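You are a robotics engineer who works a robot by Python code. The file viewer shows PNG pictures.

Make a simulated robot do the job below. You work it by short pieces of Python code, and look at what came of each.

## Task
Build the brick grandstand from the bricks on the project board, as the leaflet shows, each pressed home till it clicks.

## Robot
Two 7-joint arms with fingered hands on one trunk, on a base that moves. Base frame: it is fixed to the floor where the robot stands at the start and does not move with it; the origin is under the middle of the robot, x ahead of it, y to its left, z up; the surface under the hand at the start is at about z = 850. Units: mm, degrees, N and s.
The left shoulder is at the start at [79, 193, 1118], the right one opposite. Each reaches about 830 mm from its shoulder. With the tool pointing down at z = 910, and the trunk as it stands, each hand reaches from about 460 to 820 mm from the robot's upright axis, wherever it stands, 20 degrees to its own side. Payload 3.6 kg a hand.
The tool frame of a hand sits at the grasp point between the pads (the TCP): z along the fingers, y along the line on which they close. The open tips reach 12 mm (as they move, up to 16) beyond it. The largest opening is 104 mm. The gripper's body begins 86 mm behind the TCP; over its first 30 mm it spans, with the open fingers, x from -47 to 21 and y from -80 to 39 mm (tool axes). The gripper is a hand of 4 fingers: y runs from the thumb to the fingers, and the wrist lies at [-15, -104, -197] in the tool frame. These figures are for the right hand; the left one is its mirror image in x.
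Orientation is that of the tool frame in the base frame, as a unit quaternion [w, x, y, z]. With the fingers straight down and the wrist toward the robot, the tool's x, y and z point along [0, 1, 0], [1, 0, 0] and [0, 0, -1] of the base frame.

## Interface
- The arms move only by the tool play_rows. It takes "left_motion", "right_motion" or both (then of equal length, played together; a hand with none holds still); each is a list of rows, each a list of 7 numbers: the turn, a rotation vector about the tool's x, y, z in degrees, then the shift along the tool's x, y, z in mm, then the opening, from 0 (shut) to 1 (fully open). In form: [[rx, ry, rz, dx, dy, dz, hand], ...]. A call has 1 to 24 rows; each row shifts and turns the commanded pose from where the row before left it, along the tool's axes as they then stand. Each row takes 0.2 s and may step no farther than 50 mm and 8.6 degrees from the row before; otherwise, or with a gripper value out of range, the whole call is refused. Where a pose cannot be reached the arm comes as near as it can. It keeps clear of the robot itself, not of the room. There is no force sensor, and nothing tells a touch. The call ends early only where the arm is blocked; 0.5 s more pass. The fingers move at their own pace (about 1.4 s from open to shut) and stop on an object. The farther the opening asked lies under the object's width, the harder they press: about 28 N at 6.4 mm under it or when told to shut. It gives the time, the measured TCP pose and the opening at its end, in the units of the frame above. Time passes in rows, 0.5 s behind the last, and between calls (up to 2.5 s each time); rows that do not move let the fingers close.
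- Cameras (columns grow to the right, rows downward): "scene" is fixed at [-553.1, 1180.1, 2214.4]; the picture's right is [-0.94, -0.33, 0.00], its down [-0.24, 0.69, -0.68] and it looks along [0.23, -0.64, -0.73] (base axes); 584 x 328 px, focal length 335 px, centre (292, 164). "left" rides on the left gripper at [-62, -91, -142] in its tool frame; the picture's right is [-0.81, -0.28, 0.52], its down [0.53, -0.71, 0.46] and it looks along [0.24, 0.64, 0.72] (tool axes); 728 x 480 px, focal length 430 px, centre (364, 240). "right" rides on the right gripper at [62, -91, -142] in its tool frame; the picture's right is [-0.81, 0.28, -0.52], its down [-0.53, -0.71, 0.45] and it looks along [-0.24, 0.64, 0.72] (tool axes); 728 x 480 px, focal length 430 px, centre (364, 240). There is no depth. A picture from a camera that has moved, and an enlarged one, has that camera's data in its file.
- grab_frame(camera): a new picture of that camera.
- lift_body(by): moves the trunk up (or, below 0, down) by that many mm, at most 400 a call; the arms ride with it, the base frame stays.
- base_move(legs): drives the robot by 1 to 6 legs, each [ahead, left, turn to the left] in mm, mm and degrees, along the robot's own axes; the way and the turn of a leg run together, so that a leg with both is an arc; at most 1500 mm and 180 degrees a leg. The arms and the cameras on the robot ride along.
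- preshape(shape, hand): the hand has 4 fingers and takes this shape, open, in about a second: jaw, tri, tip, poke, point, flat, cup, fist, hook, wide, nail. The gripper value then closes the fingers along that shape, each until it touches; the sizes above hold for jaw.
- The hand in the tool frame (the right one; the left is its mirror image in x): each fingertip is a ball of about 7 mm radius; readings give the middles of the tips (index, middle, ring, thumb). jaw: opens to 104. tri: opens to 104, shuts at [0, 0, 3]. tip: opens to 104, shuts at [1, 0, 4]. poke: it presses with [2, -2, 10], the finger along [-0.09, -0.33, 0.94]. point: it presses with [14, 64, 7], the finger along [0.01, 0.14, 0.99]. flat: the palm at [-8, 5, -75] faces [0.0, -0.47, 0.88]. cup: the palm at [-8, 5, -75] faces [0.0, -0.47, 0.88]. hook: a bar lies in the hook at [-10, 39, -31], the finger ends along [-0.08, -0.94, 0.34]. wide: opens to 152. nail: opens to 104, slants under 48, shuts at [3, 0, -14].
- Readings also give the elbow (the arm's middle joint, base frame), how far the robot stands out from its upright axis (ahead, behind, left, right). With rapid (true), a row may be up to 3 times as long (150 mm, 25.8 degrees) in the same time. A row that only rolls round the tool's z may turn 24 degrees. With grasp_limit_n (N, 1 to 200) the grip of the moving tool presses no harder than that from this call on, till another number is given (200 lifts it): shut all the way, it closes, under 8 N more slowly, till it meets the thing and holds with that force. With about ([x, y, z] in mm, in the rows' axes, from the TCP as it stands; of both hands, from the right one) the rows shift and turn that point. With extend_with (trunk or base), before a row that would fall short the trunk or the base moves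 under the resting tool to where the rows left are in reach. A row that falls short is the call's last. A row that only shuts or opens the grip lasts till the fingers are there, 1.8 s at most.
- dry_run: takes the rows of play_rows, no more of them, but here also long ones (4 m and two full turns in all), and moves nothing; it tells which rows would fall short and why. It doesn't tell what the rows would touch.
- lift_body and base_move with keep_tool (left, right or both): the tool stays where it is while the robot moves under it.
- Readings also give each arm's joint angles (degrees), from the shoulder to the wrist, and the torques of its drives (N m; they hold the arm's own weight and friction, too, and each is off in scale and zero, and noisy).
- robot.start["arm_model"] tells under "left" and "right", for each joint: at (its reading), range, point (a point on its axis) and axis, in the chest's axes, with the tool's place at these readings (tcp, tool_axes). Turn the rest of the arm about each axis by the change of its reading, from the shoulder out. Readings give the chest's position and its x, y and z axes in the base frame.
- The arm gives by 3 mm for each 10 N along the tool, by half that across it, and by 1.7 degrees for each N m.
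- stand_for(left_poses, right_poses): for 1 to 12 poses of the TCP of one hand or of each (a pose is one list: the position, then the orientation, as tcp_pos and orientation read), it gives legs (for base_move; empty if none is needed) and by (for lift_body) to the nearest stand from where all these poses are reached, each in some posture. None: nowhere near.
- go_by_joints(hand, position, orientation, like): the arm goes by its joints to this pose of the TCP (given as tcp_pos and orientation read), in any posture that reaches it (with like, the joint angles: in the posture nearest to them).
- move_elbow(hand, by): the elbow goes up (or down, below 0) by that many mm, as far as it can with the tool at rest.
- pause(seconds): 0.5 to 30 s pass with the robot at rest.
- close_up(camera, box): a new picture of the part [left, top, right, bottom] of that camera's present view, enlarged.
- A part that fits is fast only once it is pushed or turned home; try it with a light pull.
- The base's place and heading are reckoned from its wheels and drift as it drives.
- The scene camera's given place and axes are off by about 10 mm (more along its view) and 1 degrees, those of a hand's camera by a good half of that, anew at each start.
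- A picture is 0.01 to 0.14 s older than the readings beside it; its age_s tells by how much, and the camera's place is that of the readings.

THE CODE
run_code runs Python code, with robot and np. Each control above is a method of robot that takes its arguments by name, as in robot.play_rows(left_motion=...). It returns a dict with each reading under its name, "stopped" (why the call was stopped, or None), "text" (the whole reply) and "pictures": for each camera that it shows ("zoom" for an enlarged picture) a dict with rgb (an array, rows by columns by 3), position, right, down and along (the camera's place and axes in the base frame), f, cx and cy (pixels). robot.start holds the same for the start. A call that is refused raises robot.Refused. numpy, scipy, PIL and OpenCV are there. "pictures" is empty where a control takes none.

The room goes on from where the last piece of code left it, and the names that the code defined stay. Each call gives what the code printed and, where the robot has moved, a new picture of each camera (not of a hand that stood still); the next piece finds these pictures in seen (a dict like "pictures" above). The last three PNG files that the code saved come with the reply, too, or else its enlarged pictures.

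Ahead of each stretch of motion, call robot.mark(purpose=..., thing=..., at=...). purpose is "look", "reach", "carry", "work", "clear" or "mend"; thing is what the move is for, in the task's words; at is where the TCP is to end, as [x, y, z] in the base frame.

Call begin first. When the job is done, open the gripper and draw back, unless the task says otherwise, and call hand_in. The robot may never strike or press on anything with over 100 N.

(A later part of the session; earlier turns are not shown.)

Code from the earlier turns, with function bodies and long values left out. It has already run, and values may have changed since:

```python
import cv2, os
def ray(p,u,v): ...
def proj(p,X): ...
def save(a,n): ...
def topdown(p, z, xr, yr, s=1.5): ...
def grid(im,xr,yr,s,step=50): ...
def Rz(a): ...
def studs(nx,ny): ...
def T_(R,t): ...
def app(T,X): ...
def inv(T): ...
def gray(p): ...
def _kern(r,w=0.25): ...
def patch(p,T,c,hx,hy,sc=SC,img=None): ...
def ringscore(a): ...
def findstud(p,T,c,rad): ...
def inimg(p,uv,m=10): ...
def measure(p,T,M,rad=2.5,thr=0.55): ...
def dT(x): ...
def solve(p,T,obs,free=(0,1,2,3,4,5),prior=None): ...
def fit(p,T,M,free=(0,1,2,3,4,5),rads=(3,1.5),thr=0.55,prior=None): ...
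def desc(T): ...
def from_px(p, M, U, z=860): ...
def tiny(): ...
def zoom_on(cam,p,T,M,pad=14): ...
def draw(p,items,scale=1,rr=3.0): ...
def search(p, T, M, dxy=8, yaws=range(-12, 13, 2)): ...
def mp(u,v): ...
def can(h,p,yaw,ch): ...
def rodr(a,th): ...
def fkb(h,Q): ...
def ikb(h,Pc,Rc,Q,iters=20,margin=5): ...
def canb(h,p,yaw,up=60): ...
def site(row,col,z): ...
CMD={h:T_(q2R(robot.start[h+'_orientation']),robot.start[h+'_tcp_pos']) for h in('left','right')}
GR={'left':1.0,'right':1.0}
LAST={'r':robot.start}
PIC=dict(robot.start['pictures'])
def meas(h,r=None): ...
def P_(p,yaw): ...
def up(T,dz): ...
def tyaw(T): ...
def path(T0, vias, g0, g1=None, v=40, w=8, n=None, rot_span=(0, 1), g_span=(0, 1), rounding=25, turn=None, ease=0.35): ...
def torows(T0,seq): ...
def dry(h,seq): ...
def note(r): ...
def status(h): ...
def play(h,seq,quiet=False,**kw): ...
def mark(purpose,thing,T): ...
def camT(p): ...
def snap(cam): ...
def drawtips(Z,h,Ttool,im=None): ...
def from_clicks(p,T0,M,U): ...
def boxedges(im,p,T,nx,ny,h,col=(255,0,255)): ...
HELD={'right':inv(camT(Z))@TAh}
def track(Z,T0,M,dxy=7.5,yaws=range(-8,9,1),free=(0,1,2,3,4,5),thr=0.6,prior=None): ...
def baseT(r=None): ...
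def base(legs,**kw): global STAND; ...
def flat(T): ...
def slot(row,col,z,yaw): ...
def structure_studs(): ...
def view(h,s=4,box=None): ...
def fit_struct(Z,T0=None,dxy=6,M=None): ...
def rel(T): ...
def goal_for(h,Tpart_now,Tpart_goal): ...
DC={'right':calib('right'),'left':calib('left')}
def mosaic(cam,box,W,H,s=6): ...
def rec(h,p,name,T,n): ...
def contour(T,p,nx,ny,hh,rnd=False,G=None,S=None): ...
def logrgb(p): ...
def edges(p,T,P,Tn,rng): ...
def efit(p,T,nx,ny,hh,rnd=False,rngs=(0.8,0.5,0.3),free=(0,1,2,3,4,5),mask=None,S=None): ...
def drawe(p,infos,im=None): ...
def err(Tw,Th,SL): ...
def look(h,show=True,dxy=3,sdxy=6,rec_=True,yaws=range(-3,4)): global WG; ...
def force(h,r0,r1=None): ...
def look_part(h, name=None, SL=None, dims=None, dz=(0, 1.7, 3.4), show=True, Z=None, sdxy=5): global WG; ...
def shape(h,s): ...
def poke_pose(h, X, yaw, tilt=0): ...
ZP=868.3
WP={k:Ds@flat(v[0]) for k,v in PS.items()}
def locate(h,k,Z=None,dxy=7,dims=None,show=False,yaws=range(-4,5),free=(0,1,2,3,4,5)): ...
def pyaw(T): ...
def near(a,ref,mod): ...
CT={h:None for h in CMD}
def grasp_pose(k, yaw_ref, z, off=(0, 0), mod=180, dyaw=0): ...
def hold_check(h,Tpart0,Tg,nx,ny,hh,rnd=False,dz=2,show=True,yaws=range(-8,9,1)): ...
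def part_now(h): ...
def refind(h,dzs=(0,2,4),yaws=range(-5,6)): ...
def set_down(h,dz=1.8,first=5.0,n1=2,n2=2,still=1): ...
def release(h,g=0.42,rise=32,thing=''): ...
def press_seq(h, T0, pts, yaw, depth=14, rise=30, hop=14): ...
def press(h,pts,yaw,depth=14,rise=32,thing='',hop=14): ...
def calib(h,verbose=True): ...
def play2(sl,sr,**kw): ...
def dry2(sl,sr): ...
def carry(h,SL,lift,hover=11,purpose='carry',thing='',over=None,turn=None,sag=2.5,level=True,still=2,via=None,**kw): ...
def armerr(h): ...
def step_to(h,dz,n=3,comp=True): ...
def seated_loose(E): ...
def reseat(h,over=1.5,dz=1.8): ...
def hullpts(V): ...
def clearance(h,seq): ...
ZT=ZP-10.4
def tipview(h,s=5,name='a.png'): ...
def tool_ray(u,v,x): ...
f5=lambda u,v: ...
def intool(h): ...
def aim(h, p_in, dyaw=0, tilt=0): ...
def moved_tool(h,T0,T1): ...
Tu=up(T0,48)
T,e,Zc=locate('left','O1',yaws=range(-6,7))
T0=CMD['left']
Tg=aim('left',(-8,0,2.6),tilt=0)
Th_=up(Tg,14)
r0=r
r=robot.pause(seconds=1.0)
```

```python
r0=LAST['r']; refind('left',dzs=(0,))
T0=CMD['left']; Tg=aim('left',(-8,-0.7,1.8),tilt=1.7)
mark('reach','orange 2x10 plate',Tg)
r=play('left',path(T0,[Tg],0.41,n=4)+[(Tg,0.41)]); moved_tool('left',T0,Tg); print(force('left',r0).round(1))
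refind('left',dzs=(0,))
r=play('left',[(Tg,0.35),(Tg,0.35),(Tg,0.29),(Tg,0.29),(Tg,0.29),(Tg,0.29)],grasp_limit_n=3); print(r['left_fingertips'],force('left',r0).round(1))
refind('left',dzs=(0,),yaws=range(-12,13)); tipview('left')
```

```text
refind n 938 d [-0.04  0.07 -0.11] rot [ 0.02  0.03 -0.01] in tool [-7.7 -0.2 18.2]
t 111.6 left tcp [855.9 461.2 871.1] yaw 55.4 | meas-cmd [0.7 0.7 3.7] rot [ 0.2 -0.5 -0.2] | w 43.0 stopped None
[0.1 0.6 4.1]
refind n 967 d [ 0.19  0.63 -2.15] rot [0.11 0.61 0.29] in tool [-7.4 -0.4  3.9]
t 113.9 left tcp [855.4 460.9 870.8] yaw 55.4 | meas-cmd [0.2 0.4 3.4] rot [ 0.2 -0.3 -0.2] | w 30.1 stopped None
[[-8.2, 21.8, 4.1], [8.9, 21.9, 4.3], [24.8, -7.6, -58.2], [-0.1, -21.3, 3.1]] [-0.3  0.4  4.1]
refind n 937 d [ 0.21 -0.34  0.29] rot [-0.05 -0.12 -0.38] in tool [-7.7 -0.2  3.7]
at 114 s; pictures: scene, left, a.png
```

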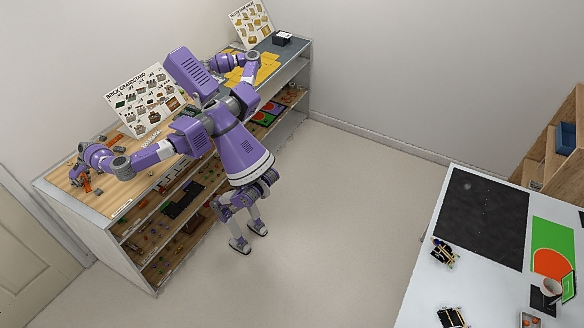

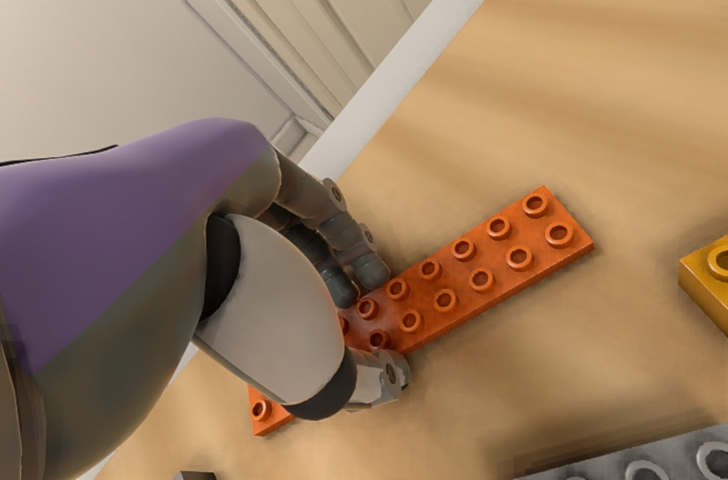

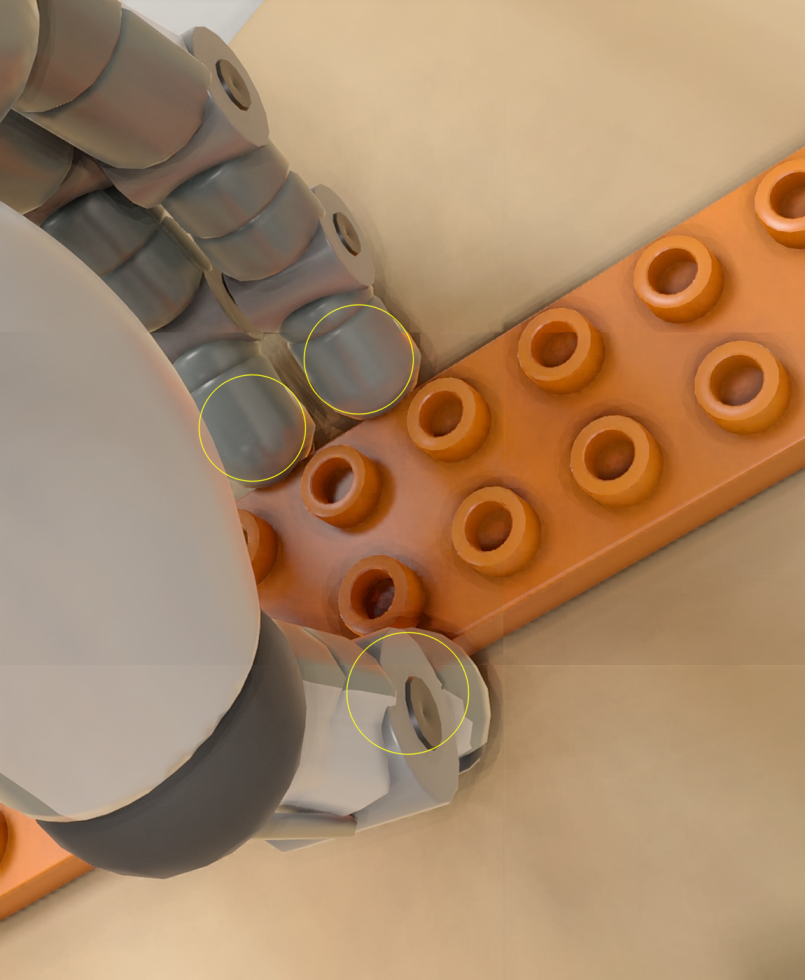

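```python
Zt=mosaic('left',[315,230,435,310],728,480,s=6); save(cv2.resize(np.clip(255*(Zt['rgb']/255.)**0.55,0,255).astype(np.uint8),None,fx=1.6,fy=1.6,interpolation=cv2.INTER_CUBIC),'b.png')
mark('carry','orange 2x10 plate',up(Tg,6))
r=play('left',[(up(Tg,3),0.29),(up(Tg,6),0.29)]); print(r['left_fingertips'],force('left',r0).round(1))
refind('left',dzs=(0,2,4)); tipview('left')
print(desc(camT(PIC['left'])@DC['left']@HELD['left']))
```

```text
t 114.8 left tcp [856.  460.8 874.7] yaw 55.6 | meas-cmd [0.8 0.3 1.3] rot [ 0.1 -0.2 -0.1] | w 29.3 stopped None
[[-8.6, 21.4, 2.5], [9.3, 20.8, 3.8], [24.8, -7.6, -58.2], [-0.5, -21.3, 2.9]] [-0.3 -0.2  0.1]
refind n 950 d [-0.06  0.95 -4.22] rot [-0.04 -0.06  0.01] in tool [-6.8 -0.2  7.9]
pos [862.7  455.26 868.73] yaw 55.29 tilt(x,y) [-0.05  0.02]
at 115 s; pictures: scene, left, b.png, a.png
```

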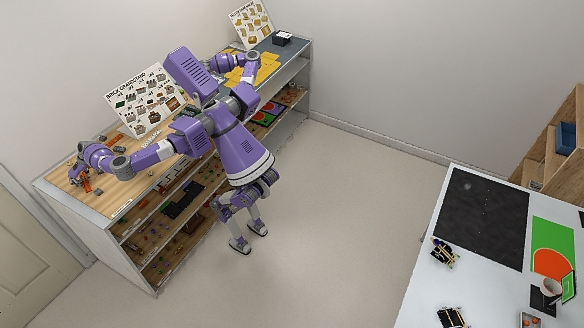

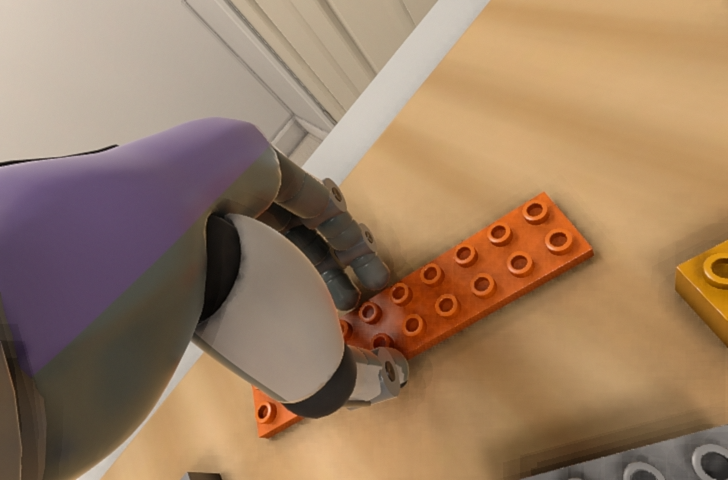

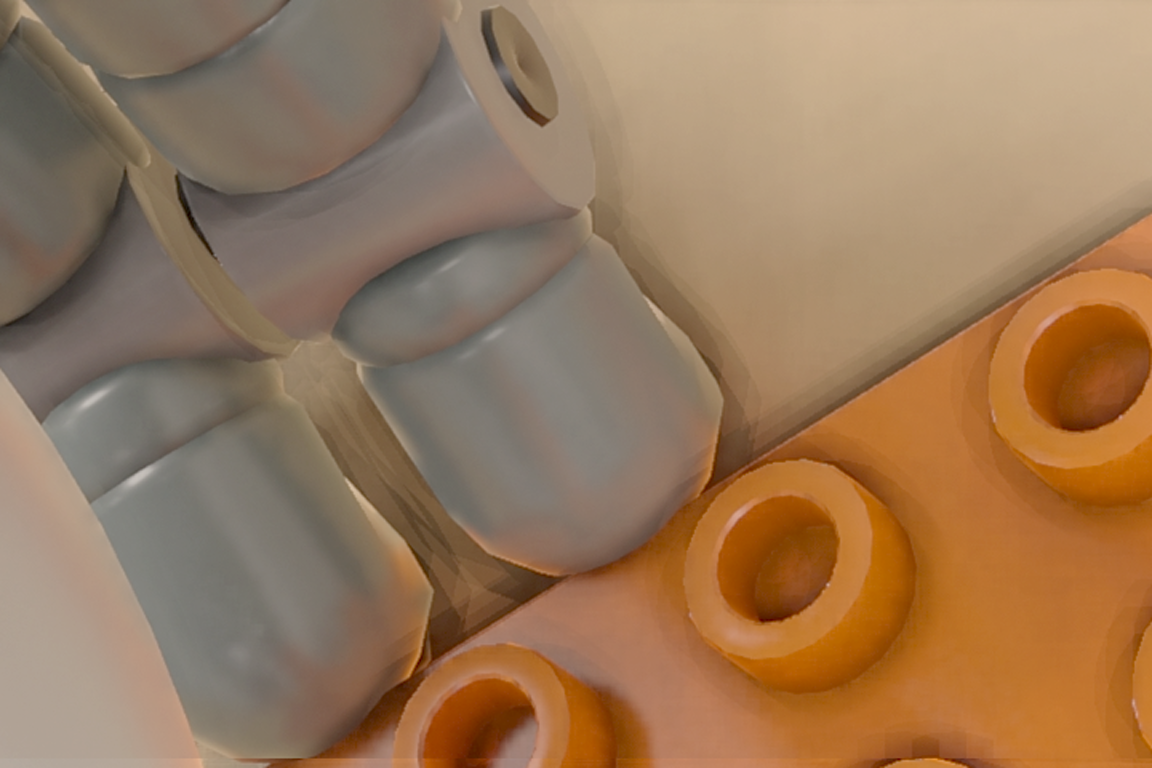

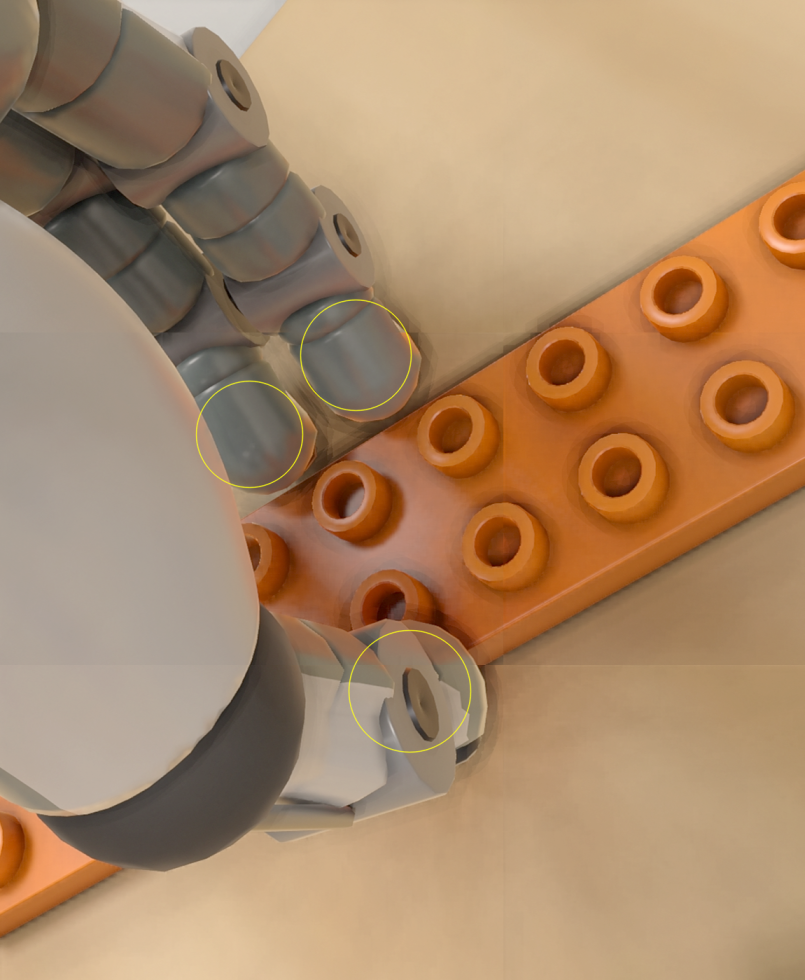

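```python
T0=CMD['left']; Tg=aim('left',(-8,-0.2,1.3),tilt=0.6)
mark('mend','orange 2x10 plate',Tg)
r=play('left',path(T0,[Tg],0.29,n=2)+[(Tg,0.29)]); moved_tool('left',T0,Tg); print(force('left',r0).round(1))
refind('left',dzs=(0,2))
r=play('left',[(Tg,0.245)]*3,grasp_limit_n=7); print(r['left_fingertips'],force('left',r0).round(1))
refind('left',dzs=(0,),yaws=range(-12,13)); tipview('left')
Zt=mosaic('left',[315,240,435,320],728,480,s=6); save(cv2.resize(np.clip(255*(Zt['rgb']/255.)**0.55,0,255).astype(np.uint8),None,fx=1.3,fy=1.3,interpolation=cv2.INTER_CUBIC),'b.png')
```

```text
t 116.1 left tcp [853.6 461.2 870.6] yaw 55.4 | meas-cmd [-0.5  0.1  3.7] rot [-0.1 -0.  -0.1] | w 31.9 stopped None
[-0.1 -0.7  4.5]
refind n 919 d [ 0.42 -0.1  -1.98] rot [ 0.   -0.33 -0.15] in tool [-8.1  0.2  3.3]
t 117.2 left tcp [853.1 460.8 873.8] yaw 55.4 | meas-cmd [-1.  -0.3  6.9] rot [-0.3 -0.1 -0.1] | w 26.0 stopped None
[[-8.8, 16.7, 3.9], [8.8, 16.7, 2.0], [25.9, -7.4, -58.7], [-0.9, -13.7, 0.6]] [-2.5 -3.1 10.9]
refind n 869 d [ 0.33  0.1  -3.45] rot [ 0.18 -0.06  0.15] in tool [-8.   0.6  6.7]
at 117 s; pictures: scene, left, a.png, b.png
```

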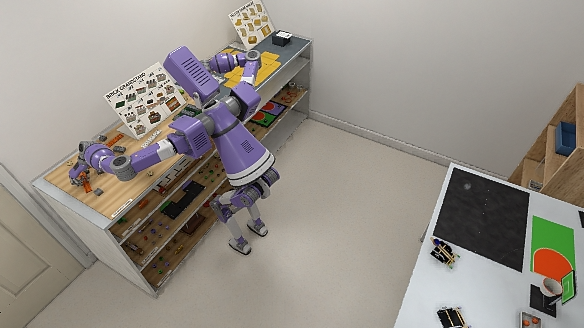

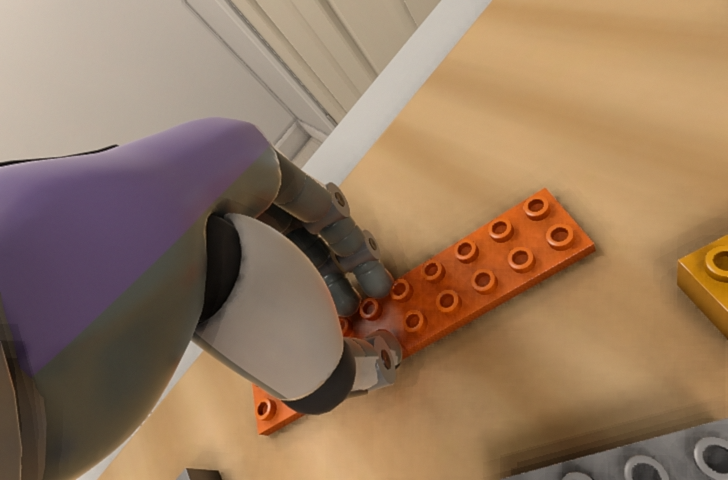

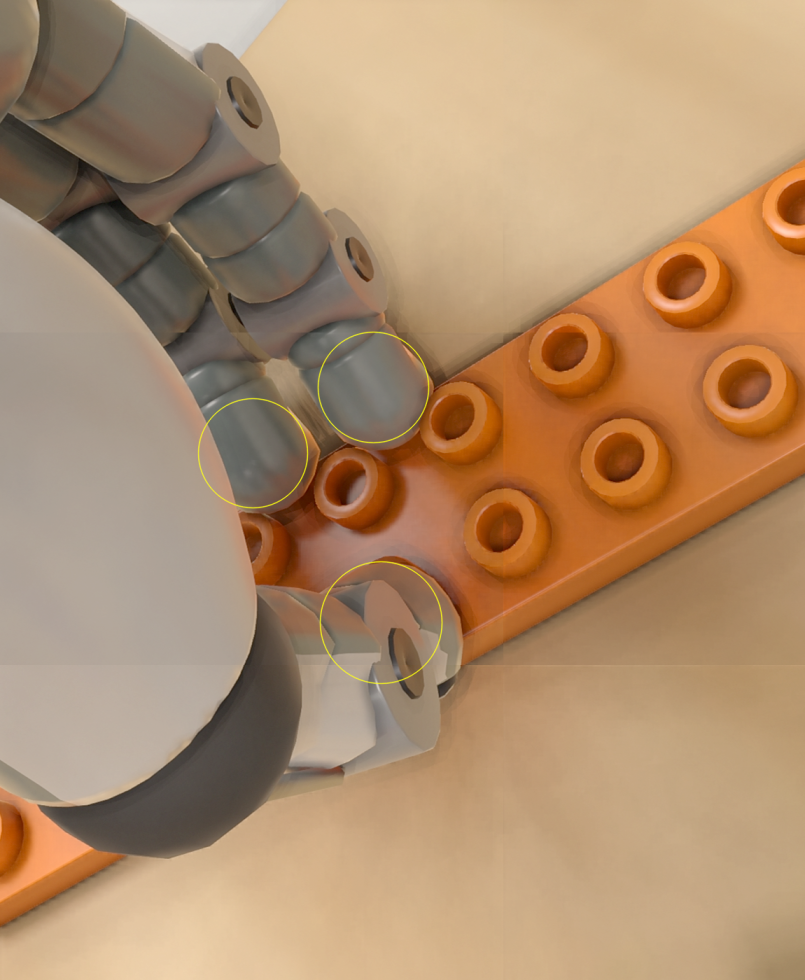

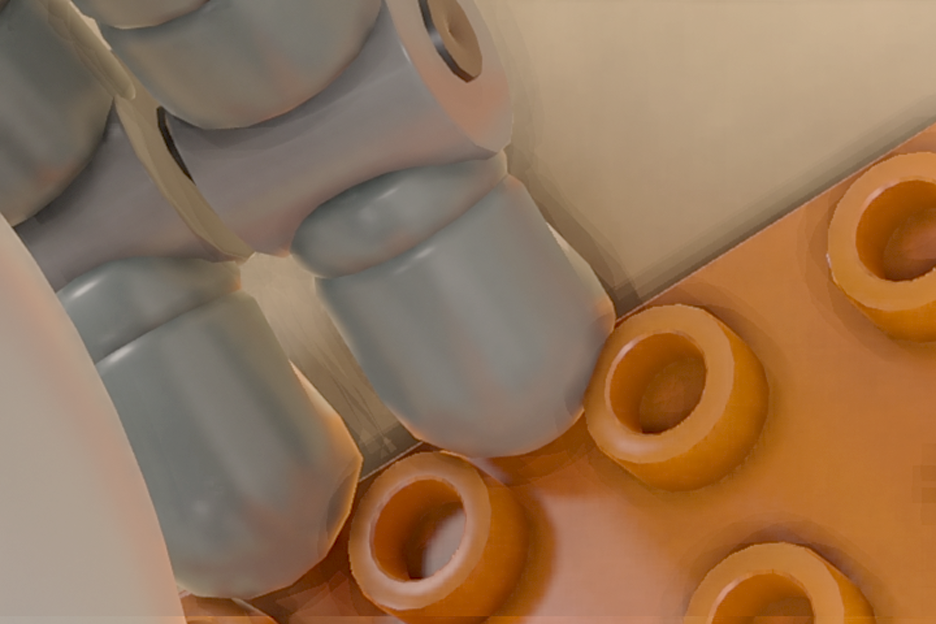

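```python
for i in range(2):
    r=robot.pause(seconds=0.6); note(r); status('left'); print(r['left_fingertips'],force('left',r0).round(1))
refind('left',dzs=(0,-3),yaws=range(-6,7)); tipview('left')
```

```text
t 117.8 left tcp [854.6 461.5 874. ] yaw 55.4 | meas-cmd [0.5 0.4 7.1] rot [-0.2 -0.1 -0.1] | w 24.4 stopped None
[[-7.2, 16.4, 3.9], [9.3, 17.3, 1.9], [24.9, -5.6, -62.1], [0.5, -17.7, 1.9]] [ 0.  -0.3 11.5]
t 118.4 left tcp [853.5 462.6 872.4] yaw 55.4 | meas-cmd [-0.6  1.5  5.5] rot [-0.2 -0.1 -0.1] | w 24.0 stopped None
[[-7.8, 19.1, 3.9], [9.2, 19.8, 3.4], [25.3, -6.0, -58.2], [0.2, -20.6, 2.4]] [-0.4 -0.1  8.6]
refind n 909 d [-1.27 -0.28  1.3 ] rot [-0.09  0.1  -0.01] in tool [-8.3 -0.7  5.4]
at 118 s; pictures: scene, a.png
```

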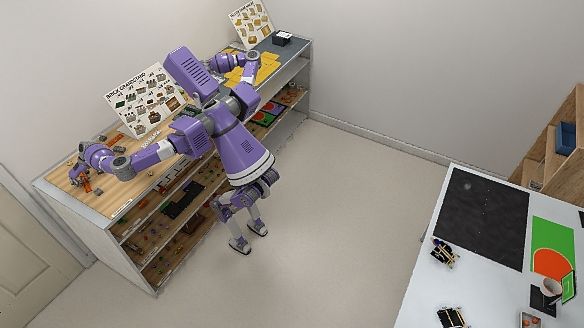

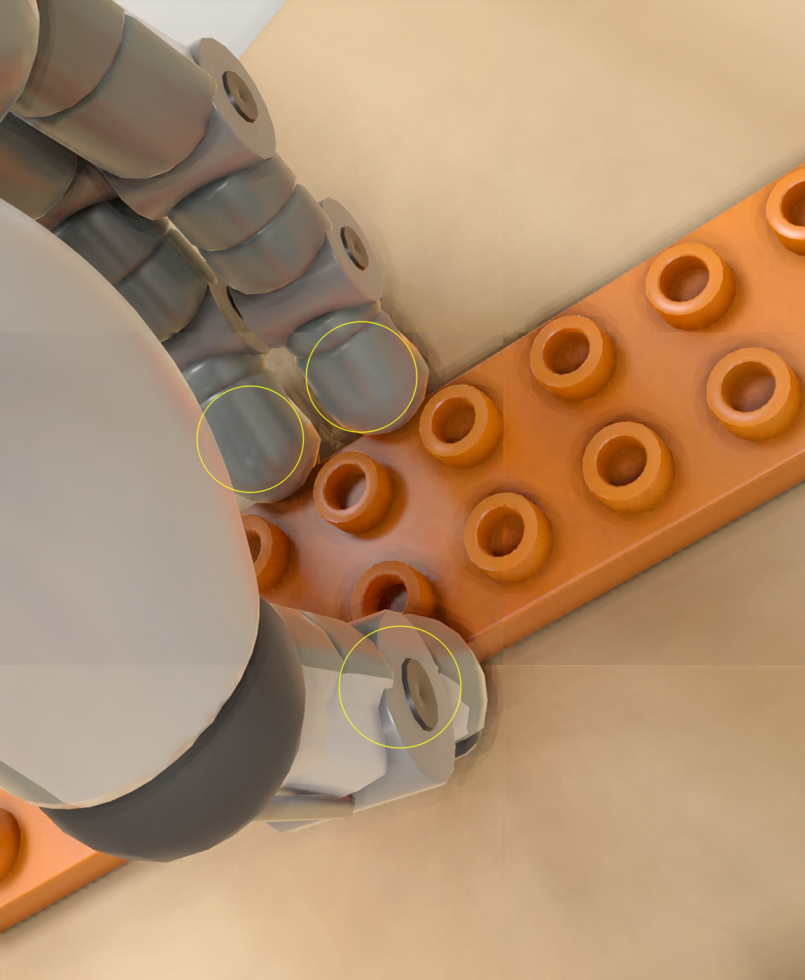

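```python
Zl=mosaic('left',[200,0,520,260],728,480,s=3); save(Zl['rgb'],'a.png')
S=mosaic('scene',[28,165,125,219],584,328); save(cv2.resize(S['rgb'],None,fx=2.5,fy=2.5,interpolation=cv2.INTER_CUBIC),'b.png')
Zf=mosaic('left',[0,0,728,480],728,480,s=2)
xr=(600,1150); yr=(380,680)
save(grid(topdown(Zf,ZT,xr,yr,2),xr,yr,2),'c.png')
```

```text
at 118 s; pictures: a.png, b.png, c.png
```

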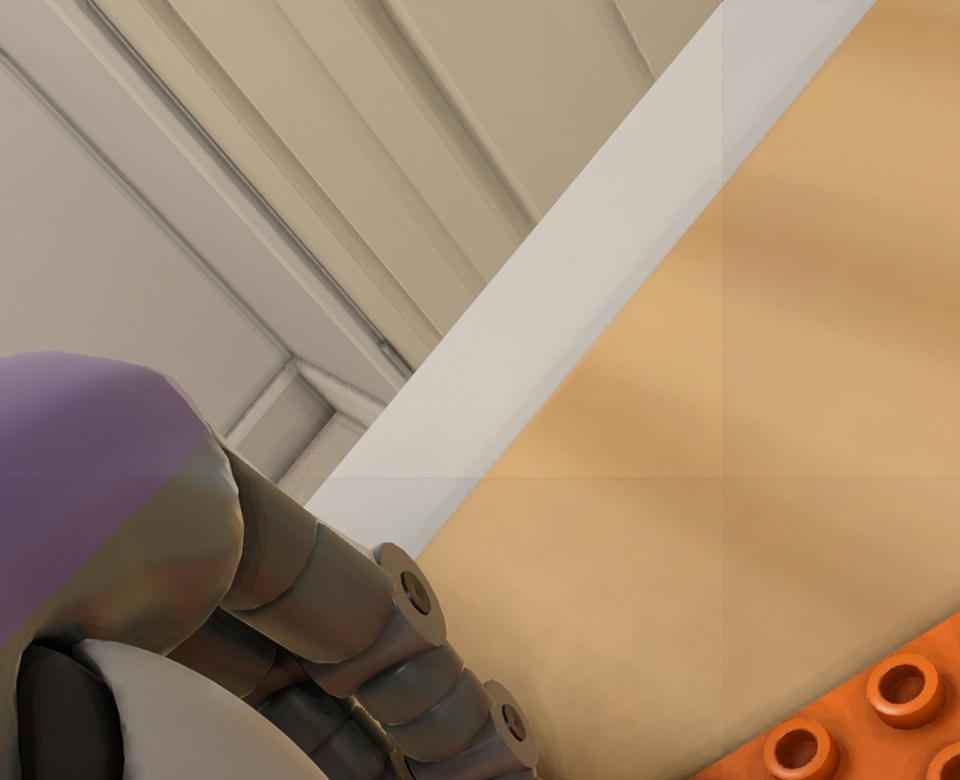

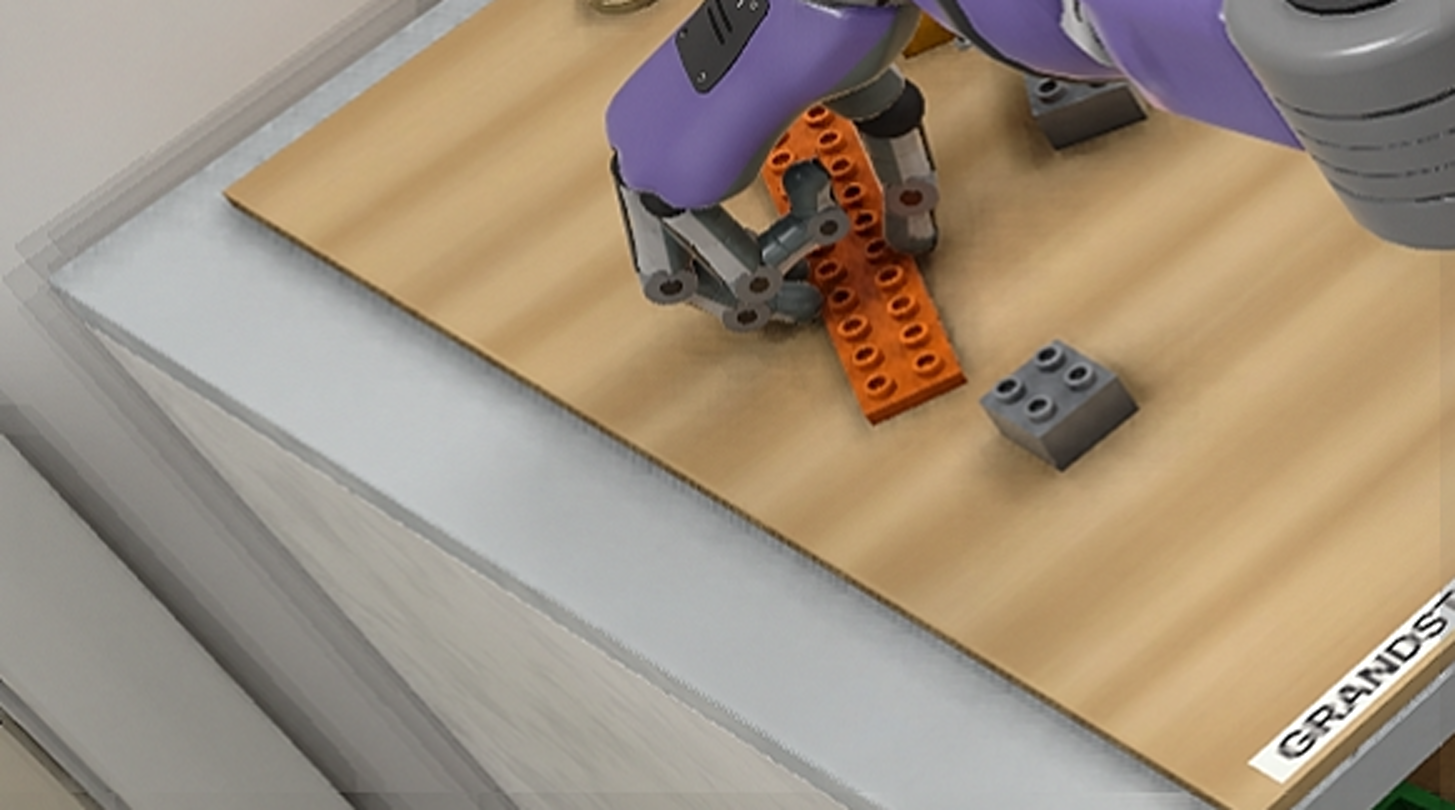

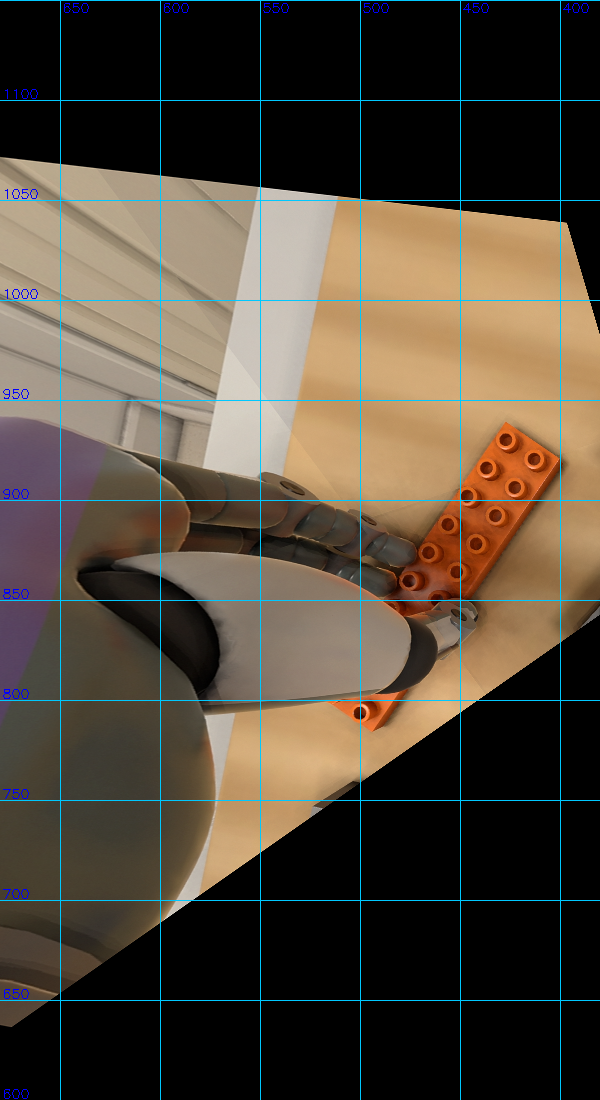

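```python
def edge_in(P):  # distance inside the board's left edge
    return (np.array([793,562.])-np.array(P[:2]))@np.array([np.sin(np.radians(11.3)),np.cos(np.radians(11.3))])
def seen_pose(h): return camT(PIC[h])@DC[h]@HELD[h]
def drag_goal(h,xy,yaw):
    Tn=flat(seen_pose(h)); Tn=T_(Rz(near(pyaw(Tn),tyaw(CMD[h]),180)),Tn[:3,3])
    return T_(Rz(yaw),[xy[0],xy[1],Tn[2,3]])@inv(Tn)@CMD[h]
print(desc(seen_pose('left')),edge_in([835,543]))
T0=CMD['left']; T1=up(T0,2.2); CMD['left']=T1
Tg=drag_goal('left',(850,505),28); Tf=drag_goal('left',(835,543),-11.3); CMD['left']=T0
seq=[(T1,GR['left'])]+path(T1,[Tg],GR['left'],v=12,w=6)
print(dry('left',seq+path(Tg,[Tf],GR['left'],v=12,w=6)+[(Tf@T_(np.eye(3),[26,0,0]),0.4)])['text'][:300])
mark('work','orange 2x10 plate',Tf)
r=play('left',seq); print(r['left_fingertips'],force('left',r0).round(1))
refind('left',dzs=(0,2),yaws=range(-12,13)); print(desc(seen_pose('left'))); tiny()
```

```text
pos [861.43 456.74 868.19] yaw 55.51 tilt(x,y) [-0.1  -0.01] 10.401940454199904
every row is in reach
left fingertips at the last pose, as now bent (base frame): [[859.0, 567.0, 867.0], [863.0, 583.0, 867.0], [841.0, 604.0, 929.0], [822.0, 582.0, 868.0]]
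t 120.3 left tcp [846.2 513.1 876.2] yaw 28.0 | meas-cmd [0.7 0.9 7.1] rot [-0.4  0.  -0.1] | w 27.1 stopped None
[[-9.4, 19.9, 3.5], [9.2, 19.8, 3.4], [25.5, -7.3, -55.6], [-1.1, -21.2, 2.7]] [-3.  -2.2 11.7]
refind n 899 d [-5.04 -6.96 -2.77] rot [ 0.11 -0.22 16.56] in tool [-15.2  -5.7   8.3]
pos [849.68 495.4  868.6 ] yaw 44.58 tilt(x,y) [ 0.03 -0.03]
at 120 s; pictures: scene, left, _.png
```

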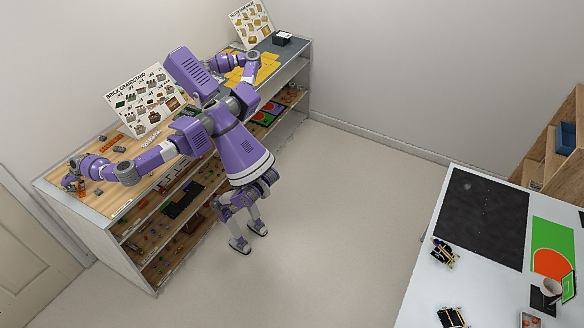

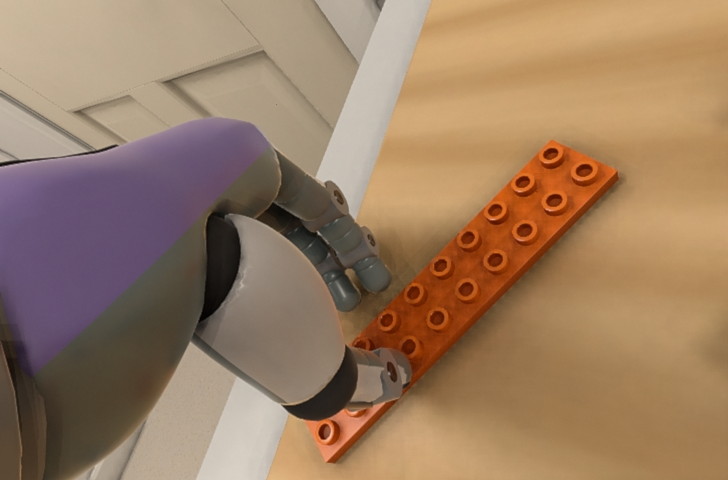

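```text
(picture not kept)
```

```python
T0=CMD['left']; Tw=flat(T0@intool('left')); 
e=np.array([0,0,5.5])   # the hand stands higher than commanded
Tu=up(T0,13); mark('mend','orange 2x10 plate',Tu)
Tg=aim('left',(0,0,2.0),tilt=0.5); Tg[2,3]=867.8
seq=[(up(T0,8),0.26),(Tu,0.42)]+path(Tu,[up(Tg,15)],0.42,n=4)+[(up(Tg,15),0.42)]
r=play('left',seq); r0=r; print(r['left_fingertips'])
WP['O1']=T_(Rz(44.6),[849.7,495.4,ZP]); T,e,Zc=locate('left','O1'); HELD['left']=inv(camT(Zc))@T; print(intool('left')[:3,3].round(1)); tiny()
```

```text
t 121.9 left tcp [847.6 496.4 885.1] yaw 44.8 | meas-cmd [0.  0.3 2.3] rot [-0.  -0.1  0.2] | w 44.0 stopped None
[[-8.6, 28.2, 3.5], [8.8, 28.8, 3.2], [25.5, -7.3, -55.6], [-0.3, -29.6, 2.5]]
O1 pos [848.78 496.81 868.39] yaw 44.52 tilt(x,y) [0.21 0.08] studs 12 edges 801 moved [-0.9  1.4  0.1]
[ 0.1  0.4 17.3]
at 122 s; pictures: scene, left, _.png
```

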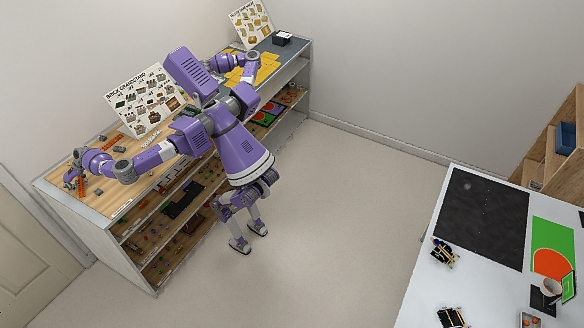

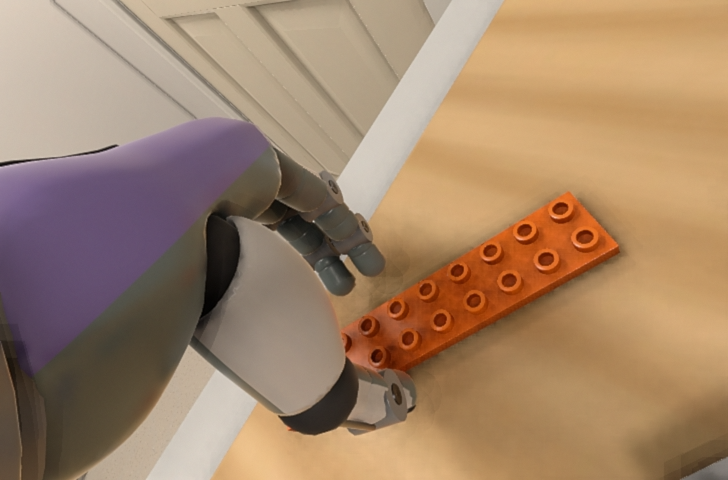

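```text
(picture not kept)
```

```python
T0=CMD['left']; Tg=aim('left',(0,0,2.6),tilt=0.5); g=0.295
mark('work','orange 2x10 plate',Tg)
r=play('left',path(T0,[Tg],0.42,n=3)+[(Tg,0.355),(Tg,0.355),(Tg,g),(Tg,g),(Tg,g)],grasp_limit_n=3); moved_tool('left',T0,Tg); print(r['left_fingertips'],force('left',r0).round(1))
refind('left',dzs=(0,1.5))
T1=drag_goal('left',(884,531),35)
Tf=drag_goal('left',(850,540),-11.3); T2=drag_goal('left',(880,534),5)
s1=path(Tg,[T1],g,v=12,w=6,rot_span=(0.4,1))
print(dry('left',s1+path(T1,[T2],g,w=6)+path(T2,[Tf],g,v=12,w=6))['text'][:200])
r=play('left',s1); print(r['left_fingertips'],force('left',r0).round(1))
refind('left',dzs=(0,2),yaws=range(-14,15)); P=seen_pose('left'); print(desc(P),edge_in(P[:2,3])); tiny()
```

```text
t 124.4 left tcp [849.  497.9 871.7] yaw 44.5 | meas-cmd [1.3 1.6 3.6] rot [-0.1 -0.2 -0.1] | w 29.2 stopped None
[[-8.7, 22.4, 4.8], [9.5, 22.8, 3.7], [24.9, -5.8, -60.5], [0.1, -20.7, 3.0]] [0.7 0.6 6.1]
refind n 742 d [ 0.53 -0.04 -1.28] rot [ 0.14 -0.07 -0.6 ] in tool [-0.   0.5  3.9]
every row is in reach
left fingertips at the last pose, as now bent (base frame): [[867.0, 530.0, 866.0], [871.0, 548.0, 866.0], [847.0, 569.0, 931.0], [828.0, 547.0, 867.0]]
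t 125.9 left tcp [881.7 531.  871.2] yaw 35.6 | meas-cmd [1.  0.6 3.1] rot [-0.2  0.2 -0.1] | w 31.2 stopped None
[[-8.7, 22.4, 4.8], [7.7, 21.7, 2.1], [25.2, -7.8, -55.8], [-0.1, -24.9, 3.5]] [-2.1 -1.8  6.6]
refind n 314 d [ 2.46 -2.68 -0.79] rot [-0.12 -0.48 -3.64] in tool [-2.7  3.   4.7]
pos [886.28 529.82 868.61] yaw 31.45 tilt(x,y) [ 0.   -0.03] 13.27931801959217
at 127 s; pictures: scene, left, _.png
```

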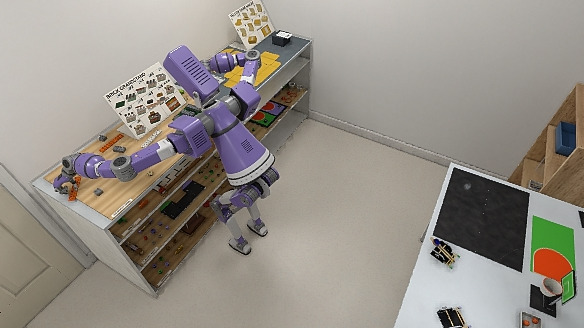

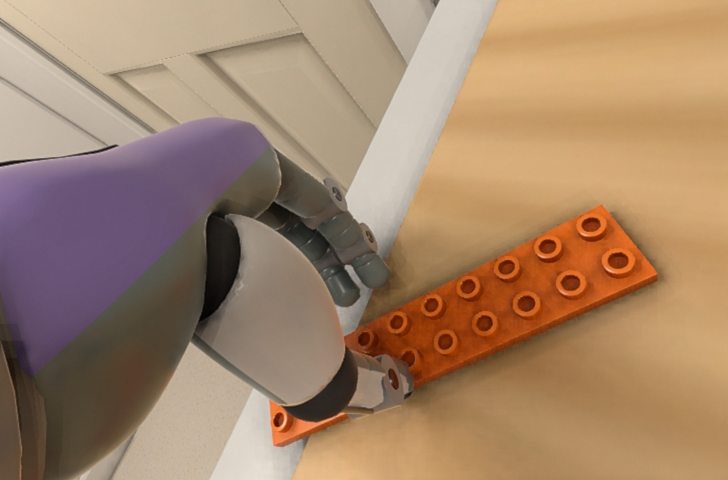

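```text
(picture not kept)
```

```python
Z=view('left',4,[246,110,728,480]); M=studs(2,10)
f=lambda u,v:((u-246)*4,(v-110)*4)
T=from_clicks(Z,seen_pose('left'),[[8,-72,0],[-8,-72,0],[8,-40,0],[-8,-40,0],[8,-8,0],[-8,72,0]],[f(592,225),f(620,261),f(508,267),f(527,303),f(432,305),f(280,420)])
T,o,rr=fit(Z,T,M,rads=(2.5,1.5),thr=0.6); T,e=efit(Z,T,2,10,6.4); print(desc(T),len(o),e['n'],edge_in(T[:2,3]))
HELD['left']=inv(camT(Z))@T; print(intool('left')[:3,3].round(1))
tipview('left')
S=mosaic('scene',[45,160,95,205],584,328); save(cv2.resize(S['rgb'],None,fx=4,fy=4,interpolation=cv2.INTER_CUBIC),'b.png')
```

```text
pos [880.98 507.89 868.63] yaw 31.40 tilt(x,y) [0.09 0.13] 14 1056 35.82316092068167
[-17.5 -14.2   5. ]
at 127 s; pictures: a.png, b.png
```

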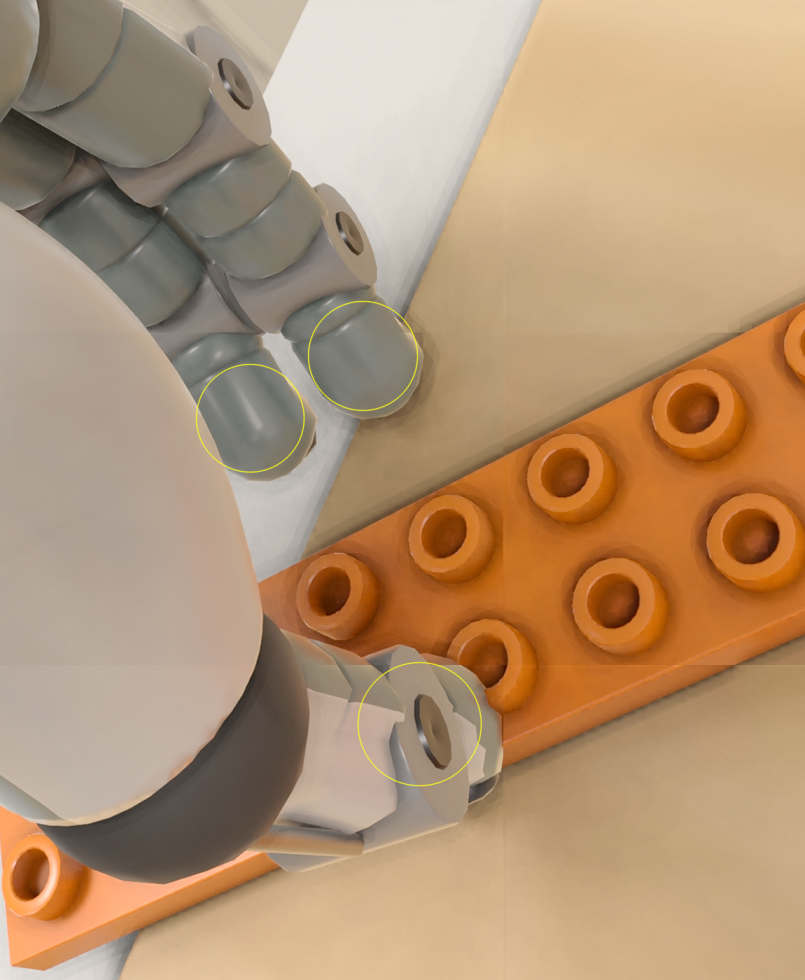

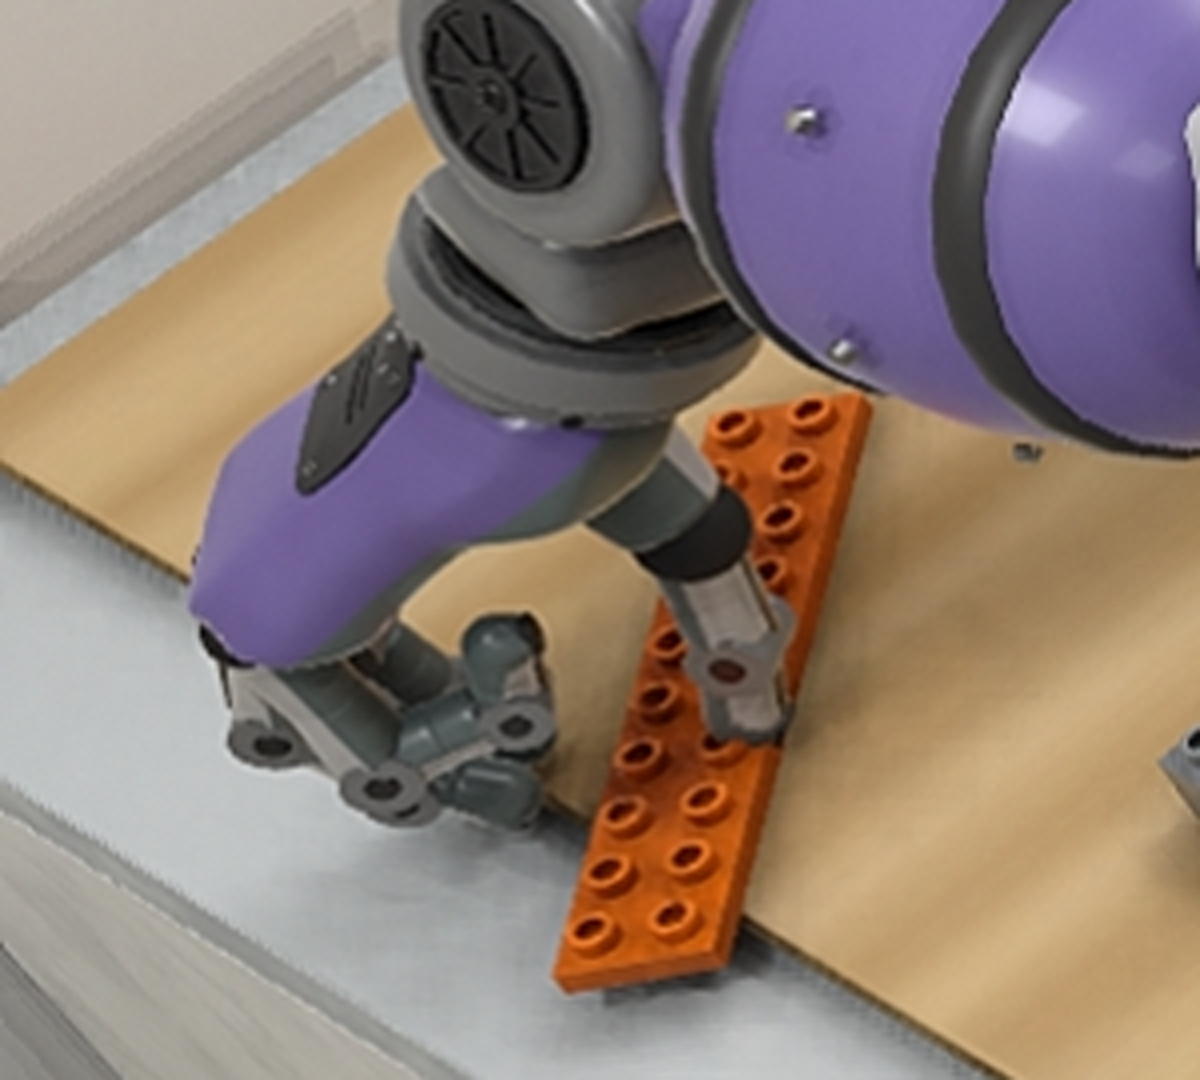

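```python
Tp=seen_pose('left')
Ts,o,rr=track(S,Tp,studs(2,10),7,range(-3,4),free=(0,1,5),thr=0.4); print(desc(Ts),len(o))
Sc=dict(S); D=flat(Tp)@inv(flat(Ts)); Cs=D@camT(S); Sc['position']=Cs[:3,3]; Sc['right'],Sc['down'],Sc['along']=Cs[:3,:3].T
Zt=mosaic('left',[270,170,500,450],728,480,s=5); Tt=camT(Zt)@inv(CT['left']@DC['left'])
def tri_(uvs,uvl):
    a,da=Sc['position'],ray(Sc,uvs[0]/4,uvs[1]/4); b,db=Zt['position'],ray(Zt,uvl[0]/0.7,uvl[1]/0.7)
    t=np.linalg.lstsq(np.c_[da,-db],b-a,rcond=None)[0]; X=b+db*t[1]
    return app(inv(Tt),X).round(1),np.linalg.norm(a+da*t[0]-X).round(1)
print('middle ball',tri_((508,795),(257,422)))
print('thumb ball',tri_((748,712),(428,730)))
im=cv2.resize(S['rgb'],None,fx=8,fy=8,interpolation=cv2.INTER_CUBIC); im=np.clip(255*(im/255.)**0.6,0,255).astype(np.uint8)
for t in LAST['r']['left_fingertips']:
    X=app(Tt,t); uv=proj(Sc,X)*8; cv2.circle(im,(int(uv[0]),int(uv[1])),int(7*8*S['f']/np.linalg.norm(X-S['position'])),(255,255,0),1,cv2.LINE_AA)
save(im[1000:1900,650:1750],'b.png')
```

```text
pos [880.54 510.66 868.63] yaw 32.46 tilt(x,y) [0.09 0.13] 11
middle ball (array([13.1, 30.8, 15.3]), np.float64(2.2))
thumb ball (array([  4.7, -19.8,  17.2]), np.float64(2.2))
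at 127 s; pictures: b.png
```

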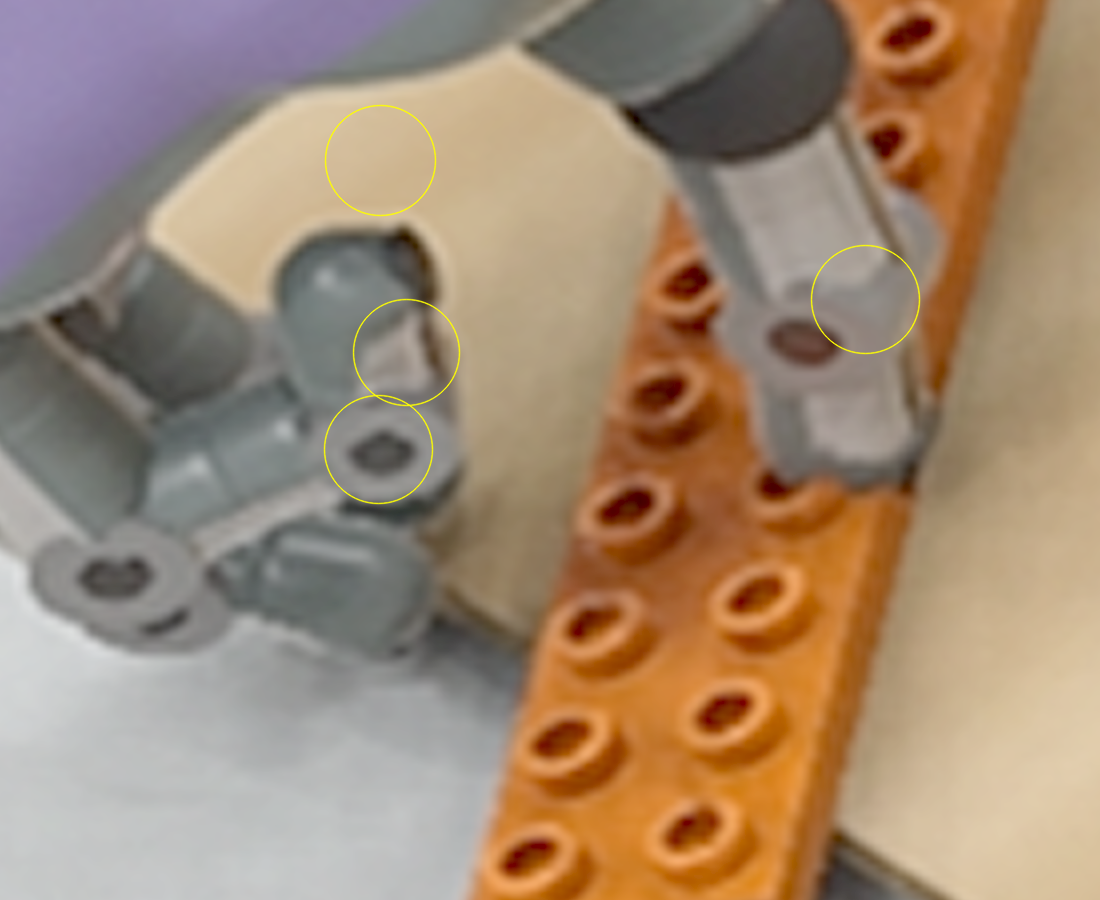

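```python
Ts=Ts@T_(np.eye(3),[0,16,0]); Ts,o,rr=fit(S,Ts,studs(2,10),free=(0,1,5),thr=0.4,rads=(2,1.5)); print(desc(Ts),len(o))
Sc=dict(S); D=flat(Tp)@inv(flat(Ts)); Cs=D@camT(S); Sc['position']=Cs[:3,3]; Sc['right'],Sc['down'],Sc['along']=Cs[:3,:3].T
g8=lambda u,v:((u+650)/2,(v+1000)/2)
print('middle ball',tri_(g8(372,585),(257,422)))
print('thumb ball',tri_(g8(850,425),(428,730)))
im=cv2.resize(S['rgb'],None,fx=8,fy=8,interpolation=cv2.INTER_CUBIC); im=np.clip(255*(im/255.)**0.6,0,255).astype(np.uint8)
for t in LAST['r']['left_fingertips']:
    X=app(Tt,t); uv=proj(Sc,X)*8; cv2.circle(im,(int(uv[0]),int(uv[1])),int(7*8*S['f']/np.linalg.norm(X-S['position'])),(255,255,0),1,cv2.LINE_AA)
print((Tt[:3,:3].T@np.c_[Sc['right'],Sc['down'],ray(Sc,180,180)]).T.round(2))
save(im[1000:1900,650:1750],'b.png')
```

```text
pos [872.01 524.09 868.61] yaw 32.48 tilt(x,y) [0.09 0.13] 13
middle ball (array([ 8. , 22.2,  4.2]), np.float64(2.1))
thumb ball (array([  0. , -25. ,   5.6]), np.float64(0.4))
[[ 0.3  -0.95  0.01]
 [ 0.7   0.23  0.68]
 [-0.66  0.37  0.65]]
at 127 s; pictures: b.png
```

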